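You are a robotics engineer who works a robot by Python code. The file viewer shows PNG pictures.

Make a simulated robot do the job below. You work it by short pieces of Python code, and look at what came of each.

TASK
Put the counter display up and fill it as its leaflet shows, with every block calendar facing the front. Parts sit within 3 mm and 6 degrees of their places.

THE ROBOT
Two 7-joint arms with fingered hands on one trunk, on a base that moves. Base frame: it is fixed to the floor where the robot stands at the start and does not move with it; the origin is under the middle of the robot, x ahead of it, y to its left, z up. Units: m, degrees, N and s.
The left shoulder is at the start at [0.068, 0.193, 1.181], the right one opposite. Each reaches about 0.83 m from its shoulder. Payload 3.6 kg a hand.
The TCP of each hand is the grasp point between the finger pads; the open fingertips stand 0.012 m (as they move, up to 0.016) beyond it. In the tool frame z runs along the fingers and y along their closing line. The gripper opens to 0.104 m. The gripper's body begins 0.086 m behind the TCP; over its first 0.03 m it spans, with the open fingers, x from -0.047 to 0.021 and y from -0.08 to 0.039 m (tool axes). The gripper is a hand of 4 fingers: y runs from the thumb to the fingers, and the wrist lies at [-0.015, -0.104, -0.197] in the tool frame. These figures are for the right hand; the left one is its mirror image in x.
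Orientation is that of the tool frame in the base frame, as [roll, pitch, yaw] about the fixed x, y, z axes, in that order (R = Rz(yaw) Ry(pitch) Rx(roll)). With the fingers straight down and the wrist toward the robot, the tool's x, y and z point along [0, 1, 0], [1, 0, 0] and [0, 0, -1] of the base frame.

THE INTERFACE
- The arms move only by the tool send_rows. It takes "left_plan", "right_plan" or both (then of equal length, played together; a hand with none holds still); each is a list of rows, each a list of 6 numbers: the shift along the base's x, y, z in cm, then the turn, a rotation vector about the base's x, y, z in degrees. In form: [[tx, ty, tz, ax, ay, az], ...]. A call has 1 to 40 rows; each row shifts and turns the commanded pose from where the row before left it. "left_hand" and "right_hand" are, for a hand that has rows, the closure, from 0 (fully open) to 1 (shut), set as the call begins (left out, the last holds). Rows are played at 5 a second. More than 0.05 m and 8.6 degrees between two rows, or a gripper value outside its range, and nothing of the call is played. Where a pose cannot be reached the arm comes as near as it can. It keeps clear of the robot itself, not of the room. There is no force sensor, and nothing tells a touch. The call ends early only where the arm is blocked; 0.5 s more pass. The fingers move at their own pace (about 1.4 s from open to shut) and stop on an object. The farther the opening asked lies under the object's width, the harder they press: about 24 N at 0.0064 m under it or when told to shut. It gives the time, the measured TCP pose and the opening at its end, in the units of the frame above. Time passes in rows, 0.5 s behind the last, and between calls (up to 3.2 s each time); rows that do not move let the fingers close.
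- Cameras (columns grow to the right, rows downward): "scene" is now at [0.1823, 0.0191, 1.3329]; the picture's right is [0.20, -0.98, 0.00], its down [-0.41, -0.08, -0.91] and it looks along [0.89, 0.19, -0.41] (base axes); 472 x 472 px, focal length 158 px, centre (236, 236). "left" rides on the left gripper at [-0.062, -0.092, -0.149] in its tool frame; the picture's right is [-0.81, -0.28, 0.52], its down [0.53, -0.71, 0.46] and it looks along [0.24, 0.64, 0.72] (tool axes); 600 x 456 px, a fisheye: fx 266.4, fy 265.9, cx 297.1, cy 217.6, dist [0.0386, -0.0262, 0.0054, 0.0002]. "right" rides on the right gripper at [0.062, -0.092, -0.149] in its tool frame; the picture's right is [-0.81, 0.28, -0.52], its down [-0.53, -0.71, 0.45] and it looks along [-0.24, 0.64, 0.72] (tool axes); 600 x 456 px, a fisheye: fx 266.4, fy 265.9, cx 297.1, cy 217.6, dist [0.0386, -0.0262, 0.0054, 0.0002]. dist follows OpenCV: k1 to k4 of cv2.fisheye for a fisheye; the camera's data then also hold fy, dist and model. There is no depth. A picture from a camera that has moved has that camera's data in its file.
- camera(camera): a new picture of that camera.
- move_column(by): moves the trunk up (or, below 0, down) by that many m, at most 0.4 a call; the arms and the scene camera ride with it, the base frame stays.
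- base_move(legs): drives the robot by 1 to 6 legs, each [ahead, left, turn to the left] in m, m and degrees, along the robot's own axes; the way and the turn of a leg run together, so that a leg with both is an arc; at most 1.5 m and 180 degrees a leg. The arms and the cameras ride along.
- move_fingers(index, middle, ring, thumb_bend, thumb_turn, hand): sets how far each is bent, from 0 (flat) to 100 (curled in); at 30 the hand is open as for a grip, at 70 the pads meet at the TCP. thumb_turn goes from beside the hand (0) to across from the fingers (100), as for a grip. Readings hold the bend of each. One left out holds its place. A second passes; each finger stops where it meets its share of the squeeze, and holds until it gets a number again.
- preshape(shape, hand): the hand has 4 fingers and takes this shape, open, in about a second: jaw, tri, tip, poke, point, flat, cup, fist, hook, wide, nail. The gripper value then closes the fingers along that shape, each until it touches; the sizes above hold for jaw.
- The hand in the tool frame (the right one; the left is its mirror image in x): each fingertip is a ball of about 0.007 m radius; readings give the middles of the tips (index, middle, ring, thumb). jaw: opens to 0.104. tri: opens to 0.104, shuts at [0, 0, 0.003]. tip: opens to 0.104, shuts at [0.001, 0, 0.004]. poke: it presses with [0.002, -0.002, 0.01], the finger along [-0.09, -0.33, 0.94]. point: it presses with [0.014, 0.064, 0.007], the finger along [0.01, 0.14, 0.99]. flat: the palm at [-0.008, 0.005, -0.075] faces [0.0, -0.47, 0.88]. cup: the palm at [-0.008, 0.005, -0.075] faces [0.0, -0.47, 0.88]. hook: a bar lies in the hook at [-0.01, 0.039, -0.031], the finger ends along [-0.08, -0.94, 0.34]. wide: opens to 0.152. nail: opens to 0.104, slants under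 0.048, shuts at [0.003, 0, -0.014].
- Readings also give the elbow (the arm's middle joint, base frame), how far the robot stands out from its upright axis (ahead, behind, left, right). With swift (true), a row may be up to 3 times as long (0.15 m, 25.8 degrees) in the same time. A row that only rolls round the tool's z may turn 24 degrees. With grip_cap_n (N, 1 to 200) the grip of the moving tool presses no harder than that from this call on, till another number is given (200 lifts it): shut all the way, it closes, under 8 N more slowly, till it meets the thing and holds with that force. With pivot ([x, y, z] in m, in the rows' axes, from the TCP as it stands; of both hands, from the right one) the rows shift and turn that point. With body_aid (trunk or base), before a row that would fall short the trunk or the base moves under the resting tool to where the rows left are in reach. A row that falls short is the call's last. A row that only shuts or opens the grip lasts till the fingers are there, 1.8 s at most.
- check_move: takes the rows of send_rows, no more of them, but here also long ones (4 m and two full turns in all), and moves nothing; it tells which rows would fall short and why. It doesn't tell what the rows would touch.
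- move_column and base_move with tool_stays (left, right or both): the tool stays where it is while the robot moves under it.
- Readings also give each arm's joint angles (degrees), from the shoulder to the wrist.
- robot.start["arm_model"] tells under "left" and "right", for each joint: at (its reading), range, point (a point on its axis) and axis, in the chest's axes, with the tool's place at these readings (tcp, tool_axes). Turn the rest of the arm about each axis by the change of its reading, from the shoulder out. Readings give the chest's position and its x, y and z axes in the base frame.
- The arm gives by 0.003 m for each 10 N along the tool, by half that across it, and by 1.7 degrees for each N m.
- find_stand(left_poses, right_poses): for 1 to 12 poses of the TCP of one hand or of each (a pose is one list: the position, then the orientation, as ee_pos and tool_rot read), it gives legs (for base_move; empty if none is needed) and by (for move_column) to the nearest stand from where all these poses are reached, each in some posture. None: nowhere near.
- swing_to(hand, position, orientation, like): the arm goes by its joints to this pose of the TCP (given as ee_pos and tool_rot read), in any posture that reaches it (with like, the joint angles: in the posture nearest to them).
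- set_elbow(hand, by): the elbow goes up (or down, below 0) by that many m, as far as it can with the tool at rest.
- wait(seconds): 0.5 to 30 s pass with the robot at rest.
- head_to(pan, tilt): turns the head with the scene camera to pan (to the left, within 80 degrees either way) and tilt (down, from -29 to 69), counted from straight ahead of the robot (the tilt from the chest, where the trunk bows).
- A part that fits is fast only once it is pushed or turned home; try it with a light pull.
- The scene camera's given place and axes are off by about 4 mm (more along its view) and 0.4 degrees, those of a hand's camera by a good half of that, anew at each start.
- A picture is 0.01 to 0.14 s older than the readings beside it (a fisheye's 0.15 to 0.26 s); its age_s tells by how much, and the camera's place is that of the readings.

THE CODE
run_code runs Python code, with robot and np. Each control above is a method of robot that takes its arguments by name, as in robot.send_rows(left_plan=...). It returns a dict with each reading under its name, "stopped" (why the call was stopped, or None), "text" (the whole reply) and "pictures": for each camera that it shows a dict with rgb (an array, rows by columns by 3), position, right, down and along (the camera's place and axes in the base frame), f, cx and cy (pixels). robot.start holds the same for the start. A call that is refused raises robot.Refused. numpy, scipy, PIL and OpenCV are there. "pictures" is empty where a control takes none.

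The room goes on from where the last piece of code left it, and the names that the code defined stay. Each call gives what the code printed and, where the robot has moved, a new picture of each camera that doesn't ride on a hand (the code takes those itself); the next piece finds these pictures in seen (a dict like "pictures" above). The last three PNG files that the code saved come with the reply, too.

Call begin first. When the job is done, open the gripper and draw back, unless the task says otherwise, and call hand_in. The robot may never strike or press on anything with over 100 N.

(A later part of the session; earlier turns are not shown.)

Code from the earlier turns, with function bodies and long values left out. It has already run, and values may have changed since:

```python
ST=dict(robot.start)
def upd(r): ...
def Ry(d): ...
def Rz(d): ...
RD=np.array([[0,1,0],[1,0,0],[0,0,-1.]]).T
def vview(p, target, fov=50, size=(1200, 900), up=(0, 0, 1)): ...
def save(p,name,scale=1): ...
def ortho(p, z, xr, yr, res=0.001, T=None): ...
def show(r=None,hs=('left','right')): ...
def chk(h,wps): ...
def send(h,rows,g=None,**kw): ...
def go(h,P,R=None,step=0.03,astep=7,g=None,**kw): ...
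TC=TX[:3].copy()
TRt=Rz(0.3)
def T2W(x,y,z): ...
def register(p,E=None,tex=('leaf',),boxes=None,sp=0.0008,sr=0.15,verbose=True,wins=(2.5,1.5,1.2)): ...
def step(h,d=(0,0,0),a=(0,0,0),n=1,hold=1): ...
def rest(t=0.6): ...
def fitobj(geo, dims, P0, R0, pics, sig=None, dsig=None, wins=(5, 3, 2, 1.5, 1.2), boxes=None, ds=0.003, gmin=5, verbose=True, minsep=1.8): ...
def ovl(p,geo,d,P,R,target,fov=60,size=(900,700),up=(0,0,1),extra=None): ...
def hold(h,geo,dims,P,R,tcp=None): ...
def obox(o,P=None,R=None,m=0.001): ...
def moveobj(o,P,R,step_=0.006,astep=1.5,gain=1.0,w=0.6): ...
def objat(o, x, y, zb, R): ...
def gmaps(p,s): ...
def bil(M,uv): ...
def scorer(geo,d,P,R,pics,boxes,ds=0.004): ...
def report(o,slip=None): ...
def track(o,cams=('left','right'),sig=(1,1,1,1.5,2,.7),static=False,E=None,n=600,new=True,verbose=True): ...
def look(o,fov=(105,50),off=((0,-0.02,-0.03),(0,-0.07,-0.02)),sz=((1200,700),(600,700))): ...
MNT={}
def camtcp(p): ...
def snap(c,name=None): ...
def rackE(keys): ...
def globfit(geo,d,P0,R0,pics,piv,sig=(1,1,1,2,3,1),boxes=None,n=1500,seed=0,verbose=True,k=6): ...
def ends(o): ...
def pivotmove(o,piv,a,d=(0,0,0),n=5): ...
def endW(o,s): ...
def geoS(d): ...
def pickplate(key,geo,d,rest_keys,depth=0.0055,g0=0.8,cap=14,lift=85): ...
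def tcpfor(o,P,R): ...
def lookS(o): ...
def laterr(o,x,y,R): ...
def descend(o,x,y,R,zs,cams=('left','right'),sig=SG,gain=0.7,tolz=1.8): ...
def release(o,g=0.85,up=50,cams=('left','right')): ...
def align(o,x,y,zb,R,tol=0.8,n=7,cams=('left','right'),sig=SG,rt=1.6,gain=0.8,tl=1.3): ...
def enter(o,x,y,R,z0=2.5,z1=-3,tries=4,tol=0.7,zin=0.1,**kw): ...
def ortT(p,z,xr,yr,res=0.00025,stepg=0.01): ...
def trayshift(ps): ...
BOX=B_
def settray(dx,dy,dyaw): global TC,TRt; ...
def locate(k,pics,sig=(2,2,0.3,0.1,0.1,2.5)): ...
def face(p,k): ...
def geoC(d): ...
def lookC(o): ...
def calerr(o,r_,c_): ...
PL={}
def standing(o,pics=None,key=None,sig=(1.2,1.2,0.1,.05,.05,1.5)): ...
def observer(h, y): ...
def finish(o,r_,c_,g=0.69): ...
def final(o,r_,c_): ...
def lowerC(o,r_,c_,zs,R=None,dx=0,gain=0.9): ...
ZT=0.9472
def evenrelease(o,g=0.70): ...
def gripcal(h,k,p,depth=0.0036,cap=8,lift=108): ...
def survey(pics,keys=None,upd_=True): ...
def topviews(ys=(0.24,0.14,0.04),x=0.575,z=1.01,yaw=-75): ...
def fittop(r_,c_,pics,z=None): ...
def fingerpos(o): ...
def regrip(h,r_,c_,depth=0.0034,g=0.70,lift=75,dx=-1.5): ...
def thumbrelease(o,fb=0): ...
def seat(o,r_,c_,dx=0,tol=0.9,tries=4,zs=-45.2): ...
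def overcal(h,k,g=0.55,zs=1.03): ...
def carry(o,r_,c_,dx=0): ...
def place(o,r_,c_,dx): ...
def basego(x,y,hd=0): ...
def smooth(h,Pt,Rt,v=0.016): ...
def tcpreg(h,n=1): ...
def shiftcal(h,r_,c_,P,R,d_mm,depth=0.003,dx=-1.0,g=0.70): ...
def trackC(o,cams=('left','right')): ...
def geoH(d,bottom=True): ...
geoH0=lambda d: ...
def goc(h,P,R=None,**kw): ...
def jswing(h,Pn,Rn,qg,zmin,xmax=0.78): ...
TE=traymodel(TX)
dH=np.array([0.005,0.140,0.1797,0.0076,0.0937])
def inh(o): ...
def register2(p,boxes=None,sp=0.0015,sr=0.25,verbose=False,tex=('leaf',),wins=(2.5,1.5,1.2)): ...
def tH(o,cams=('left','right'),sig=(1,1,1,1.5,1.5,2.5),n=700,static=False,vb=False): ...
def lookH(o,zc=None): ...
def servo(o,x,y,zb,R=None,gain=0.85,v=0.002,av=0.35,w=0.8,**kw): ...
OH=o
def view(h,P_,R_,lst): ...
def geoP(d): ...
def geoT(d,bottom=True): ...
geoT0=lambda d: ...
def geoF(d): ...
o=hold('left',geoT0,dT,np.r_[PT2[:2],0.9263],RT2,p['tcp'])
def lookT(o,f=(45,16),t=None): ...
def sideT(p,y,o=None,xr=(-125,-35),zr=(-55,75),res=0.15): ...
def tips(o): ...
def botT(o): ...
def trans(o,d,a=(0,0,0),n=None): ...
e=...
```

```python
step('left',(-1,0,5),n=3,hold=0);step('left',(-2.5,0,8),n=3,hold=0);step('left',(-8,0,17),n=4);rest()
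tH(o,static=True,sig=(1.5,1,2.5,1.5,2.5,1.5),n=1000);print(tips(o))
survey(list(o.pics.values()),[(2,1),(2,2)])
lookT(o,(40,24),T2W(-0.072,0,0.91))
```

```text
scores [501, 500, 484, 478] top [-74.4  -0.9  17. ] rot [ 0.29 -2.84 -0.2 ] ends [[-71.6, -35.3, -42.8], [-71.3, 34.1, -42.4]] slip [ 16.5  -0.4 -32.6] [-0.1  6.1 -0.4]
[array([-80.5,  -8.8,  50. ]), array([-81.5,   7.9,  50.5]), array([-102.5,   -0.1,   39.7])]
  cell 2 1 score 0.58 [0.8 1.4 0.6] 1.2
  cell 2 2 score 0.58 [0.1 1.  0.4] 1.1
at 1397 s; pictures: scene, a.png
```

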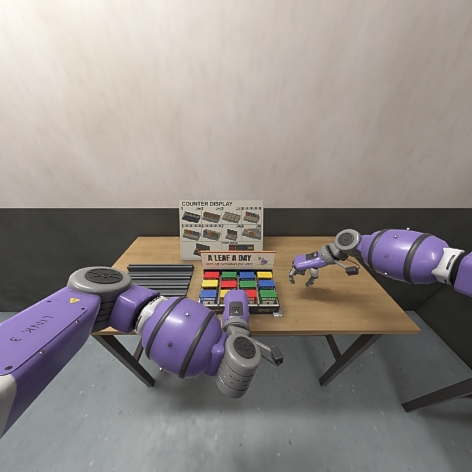

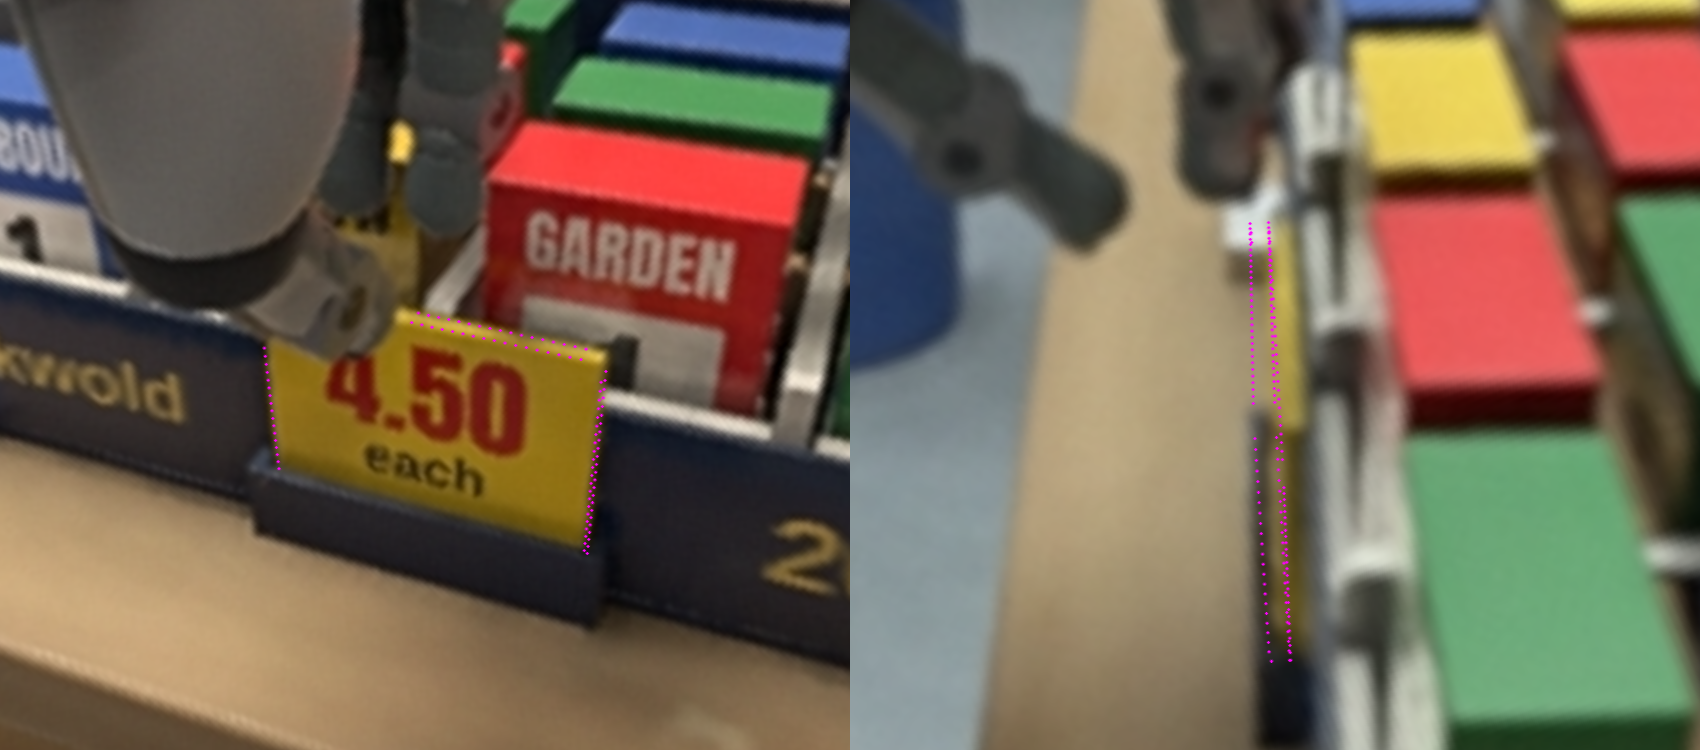

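```python
step('left',(-5,0,40),n=4)
OT=o;BOX['tag']=(T2W(-0.0707,0,TC[2]-0.0155),TRt,(0.002,0.035,0.030))
FP=[]
view('left',[0.50,0.27,1.0],Rz(-25)@RD,FP)
view('left',[0.57,0.30,1.0],Rz(-65)@RD,FP)
view('right',[0.585,-0.09,0.96],Rz(70)@RD,FP)
view('right',[0.50,-0.08,0.97],Rz(55)@RD,FP)
view('right',[0.47,0.0,0.97],Rz(45)@RD,FP)
bx=[b for n,b in BOX.items() if n!='tag']
P_,R_,s_=globfit(geoT,[0.0038,0.0348,0.0597],T2W(-0.0707,0,TC[2]+0.0145),TRt,FP,T2W(-0.0707,0,TC[2]-0.045),sig=(0.7,1,1.5,0.7,1.5,0.7),boxes=bx,n=800)
P_,R_,d_=fitobj(geoT,[0.0038,0.0348,0.0597],P_,R_,FP,dsig=[.0005,.0005,1e-6],wins=(1.5,1.2),boxes=bx,ds=0.002)
OT.P,OT.R,OT.d=P_,R_,d_;report(OT);print(d_*1000)
b_=BOX.pop('tag');ims=[ovl(FP[i],geoT,d_,P_,R_,T2W(-0.071,0,0.895),24,(800,620)) for i in (0,1,2,4)];BOX['tag']=b_
save(np.vstack([np.hstack(ims[:2]),np.hstack(ims[2:4])]),'a')
```

```text
reg2 left 160 0.13 241 0.25 tex 100 dTCP [-0.68  0.13 -0.46] [-0.03  0.22 -0.07]
   cam [0.387 0.253 1.15 ]
reg2 left 184 0.16 249 0.28 tex 43 dTCP [-1.41 -0.28  0.54] [ 0.11  0.23 -0.08]
   cam [0.471 0.36  1.15 ]
reg2 right 197 0.25 260 0.36 tex 90 dTCP [-1.3   0.87  0.18] [-0.03 -0.07 -0.18]
   cam [ 0.493 -0.157  1.108]
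reg2 right 165 0.2 263 0.38 tex 84 dTCP [-2.28  0.56  0.4 ] [-0.05 -0.01 -0.17]
   cam [ 0.395 -0.123  1.119]
reg2 right 130 0.24 209 0.41 tex 84 dTCP [-1.01  1.06  0.71] [-0.18  0.04 -0.18]
   cam [ 0.358 -0.022  1.118]
scores [599, 599, 599, 599, 599, 599, 599] fit n,med [(72, 0.13), (99, 0.16), (86, 0.24), (75, 0.23), (71, 0.22)]
fit n,med [(109, 0.12), (142, 0.17), (123, 0.19), (113, 0.17), (107, 0.13)]
top [-70.4  -0.8  14.7] rot [-0.2  -0.03  0.17] ends [[-70.2, -35.9, -44.9], [-70.5, 33.9, -45.2]]
[ 4.1559 34.9382 59.7   ]
at 1407 s; pictures: scene, a.png
```

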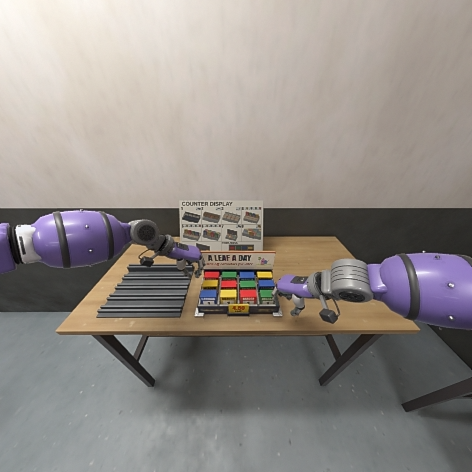

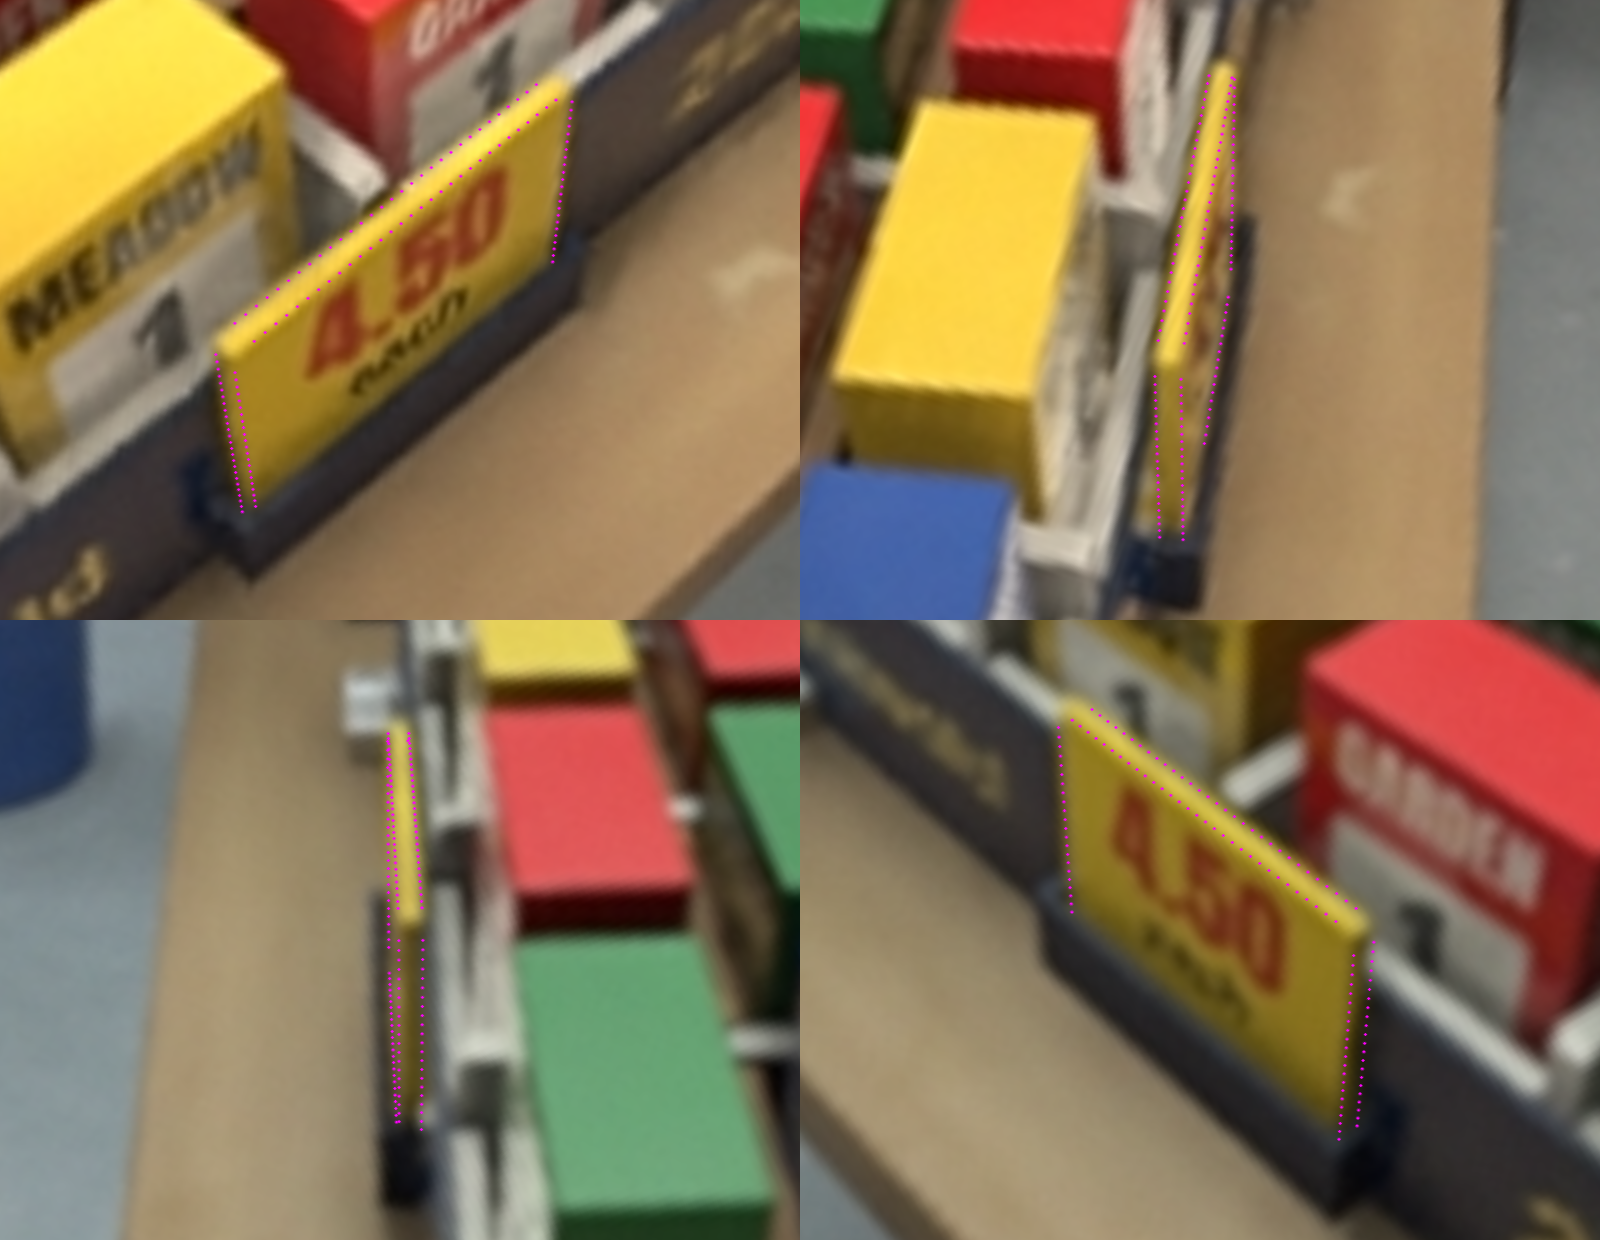

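```python
goc('right',[0.47,-0.10,1.0],Rz(35)@RD);goc('right',[0.50,-0.25,1.03],Rz(20)@RD)
goc('left',[0.56,0.31,1.085],Rz(-65)@RD)
tvF=[];R_=Rz(-75)@Ry(10)@RD;t_=R_@MNT['left'][0]
for y in (0.26,0.19,0.12,0.06):
    P_=[0.55-t_[0],y-t_[1],1.085]
    if not chk('left',[(np.array(P_),R_)]).startswith('every'): print('skip',y);continue
    go('left',P_,R_);rest();tvF.append(register(snap('left'),E=TE,sp=0.002,sr=0.3))
for k in sorted(PL): fittop(*k,tvF)
bx=[b for n,b in BOX.items() if n!='hdr']
P_,R_,_=fitobj(geoH,dH,OH.P,OH.R,tvF+FP,boxes=bx,wins=(2.5,1.5,1.2));OH.P,OH.R=P_,R_;report(OH)
save(ortho(tvF[1],ZT,(0.48,0.70),(-0.04,0.33),0.0003),'a');show()
```

```text
reg left edges 209 0.1 tex 59 0.06 dTCP [-1.01 -0.91 -0.51] [ 0.1   0.15 -0.  ]
reg left edges 143 0.13 tex 72 0.06 dTCP [-1.15 -1.26 -0.12] [ 0.19  0.11 -0.1 ]
reg left edges 144 0.19 tex 73 0.06 dTCP [-2.18 -1.63  0.16] [ 0.18  0.06 -0.02]
reg left edges 171 0.22 tex 70 0.04 dTCP [-1.42 -0.6  -0.43] [ 0.12  0.2  -0.01]
cell 0 0 all-edge [ 0.2 -0.7] top [ 0.6 -0.6 40.5] yaw -0.5 size [28.2 55.6]
cell 0 1 all-edge [ 0.9 -0.2] top [ 0.9 -0.1 40.7] yaw 0.0 size [27.4 55.3]
cell 0 2 all-edge [-0.4  0.1] top [-0.6  0.1 40.1] yaw 0.6 size [27.2 55.3]
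cell 0 3 all-edge [0.5 0.7] top [ 0.6  0.5 39.6] yaw -1.5 size [28.  55.8]
cell 1 0 all-edge [1.1 0.3] top [ 0.8  0.2 40.1] yaw 1.3 size [27.7 55.5]
cell 1 1 all-edge [-1.2 -0. ] top [-1.4  0.  40.8] yaw 1.6 size [27.7 55.6]
cell 1 2 all-edge [-1.3  0.2] top [-1.5  0.2 40. ] yaw 2.1 size [27.7 55.5]
cell 1 3 all-edge [1.2 0.1] top [ 1.   0.  39.3] yaw 1.6 size [28.1 55.9]
cell 2 0 all-edge [-1.7  0.4] top [-1.6  0.1 40.4] yaw 1.0 size [27.7 55.5]
cell 2 1 all-edge [-0.1  0.2] top [ 0.5  0.2 40.7] yaw 1.0 size [27.6 55.9]
cell 2 2 all-edge [-0.3  0.8] top [-0.2  0.7 40. ] yaw 1.2 size [28.  55.6]
cell 2 3 all-edge [-1.3  1. ] top [-0.8  0.8 39. ] yaw 0.8 size [27.9 56. ]
fit n,med [(342, 0.17), (330, 0.16), (276, 0.17), (235, 0.56), (210, 0.11), (270, 0.11), (252, 0.22), (182, 0.34), (145, 0.29)]
top [ 71.2   0.6 135.5] rot [ 0.03  0.07 -0.12] ends [[70.7, -139.3, -44.2], [71.3, 140.7, -44.1]]
left [0.628  0.0105 1.0856] rot [  6.7   8.8 -74.9] w 0.0105 q [107.6, -9.8, -99.3, 34.7, 115.5, -65.1, -34.6] el [0.4  0.26 1.3 ]
right [ 0.4986 -0.2496  1.032 ] rot [-0.5  0.  19.8] w 0.0361 q [108.2, 89.3, -105.5, 106.7, 88.2, -42.9, -3.0] el [ 0.13 -0.36  1.28]
base [0.0691 0.1492 0.    ] chest [0.0766 0.1495 1.2916] t 1417.7
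at 1418 s; pictures: scene, a.png
```

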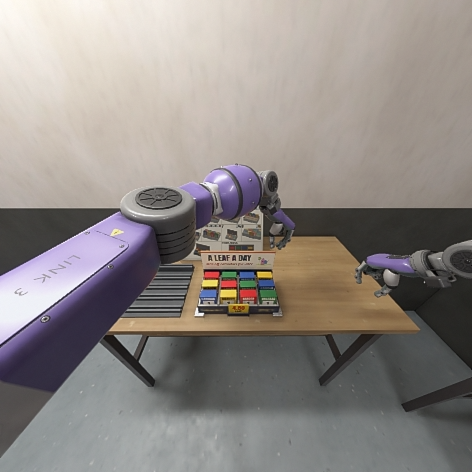

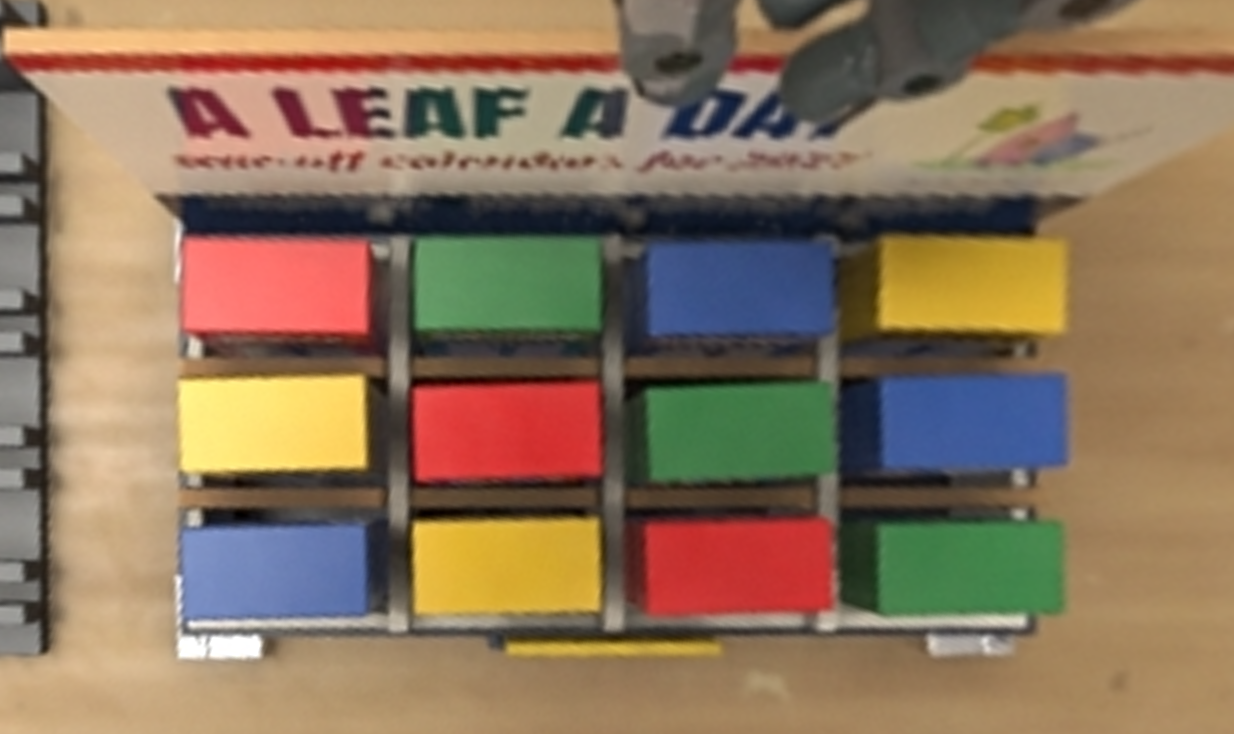

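```python
goc('left',[0.55,0.16,1.11],Rz(-65)@RD);goc('left',[0.48,0.45,1.10],Rz(-20)@RD)
for h in('left','right'):
    upd(robot.preshape(shape='jaw',hand=h));send(h,[[0]*6],g=0.0)
basego(-0.03,0.15);rest(3)
upd(robot.head_to(pan=0,tilt=35));s=snap('scene')
save(vview(s,(0.6,0.14,0.93),45,(1100,800)),'a');show()
```

```text
base [-0.0294  0.1513 -0.1   ] None
left [0.3824 0.4508 1.1016] rot [ -0.2  -0.3 -20. ] w 0.0979 q [117.6, 87.0, -103.0, 124.3, 78.8, -55.4, 21.3] el [0.04 0.65 1.29]
right [ 0.4017 -0.2487  1.0319] rot [-0.5  0.  19.7] w 0.1036 q [107.9, 89.0, -105.8, 106.4, 88.2, -42.6, -3.0] el [ 0.03 -0.36  1.28]
base [-0.0298  0.1512 -0.1   ] chest [-0.0238  0.1497  1.2928] t 1430.8
at 1431 s; pictures: scene, a.png
```

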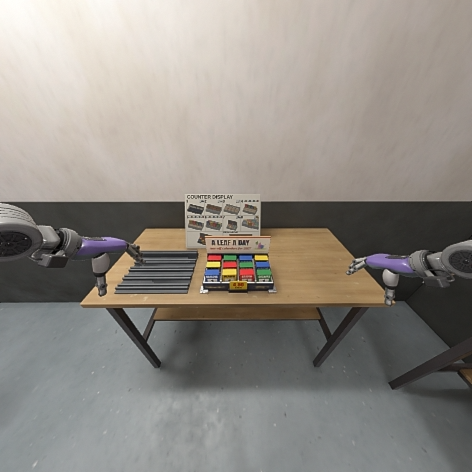

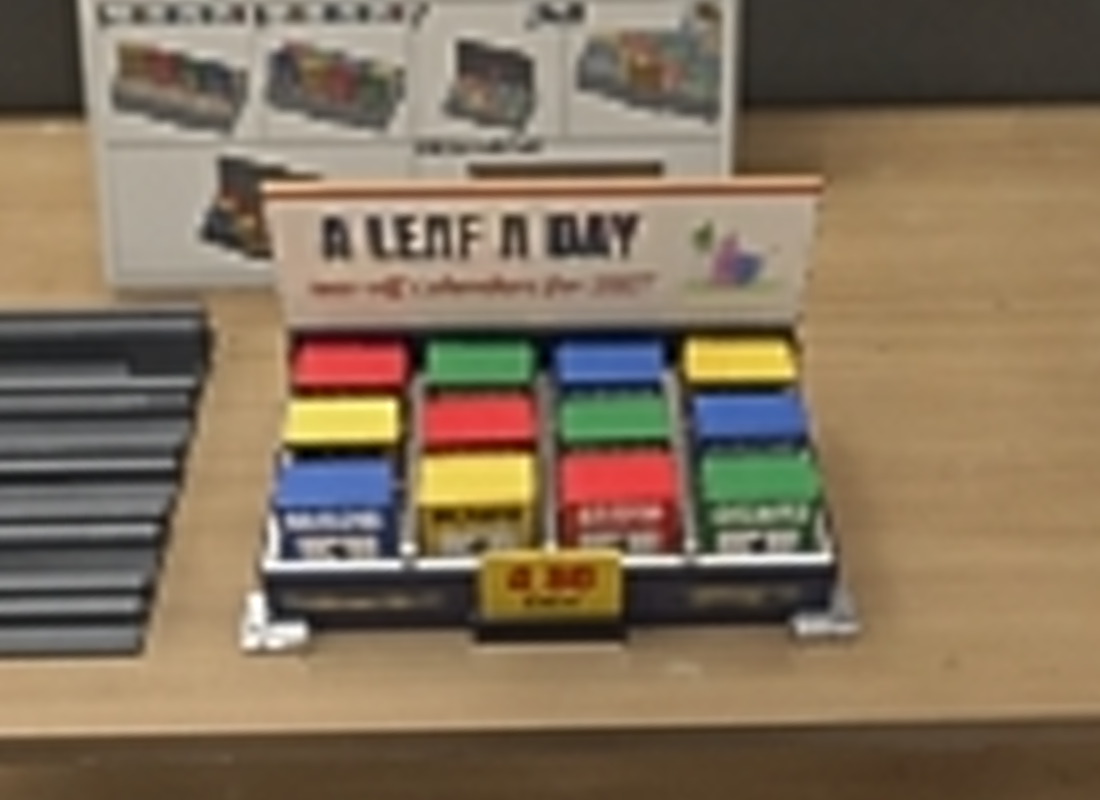

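Request:
hand_in()

```text
Handed in.
```

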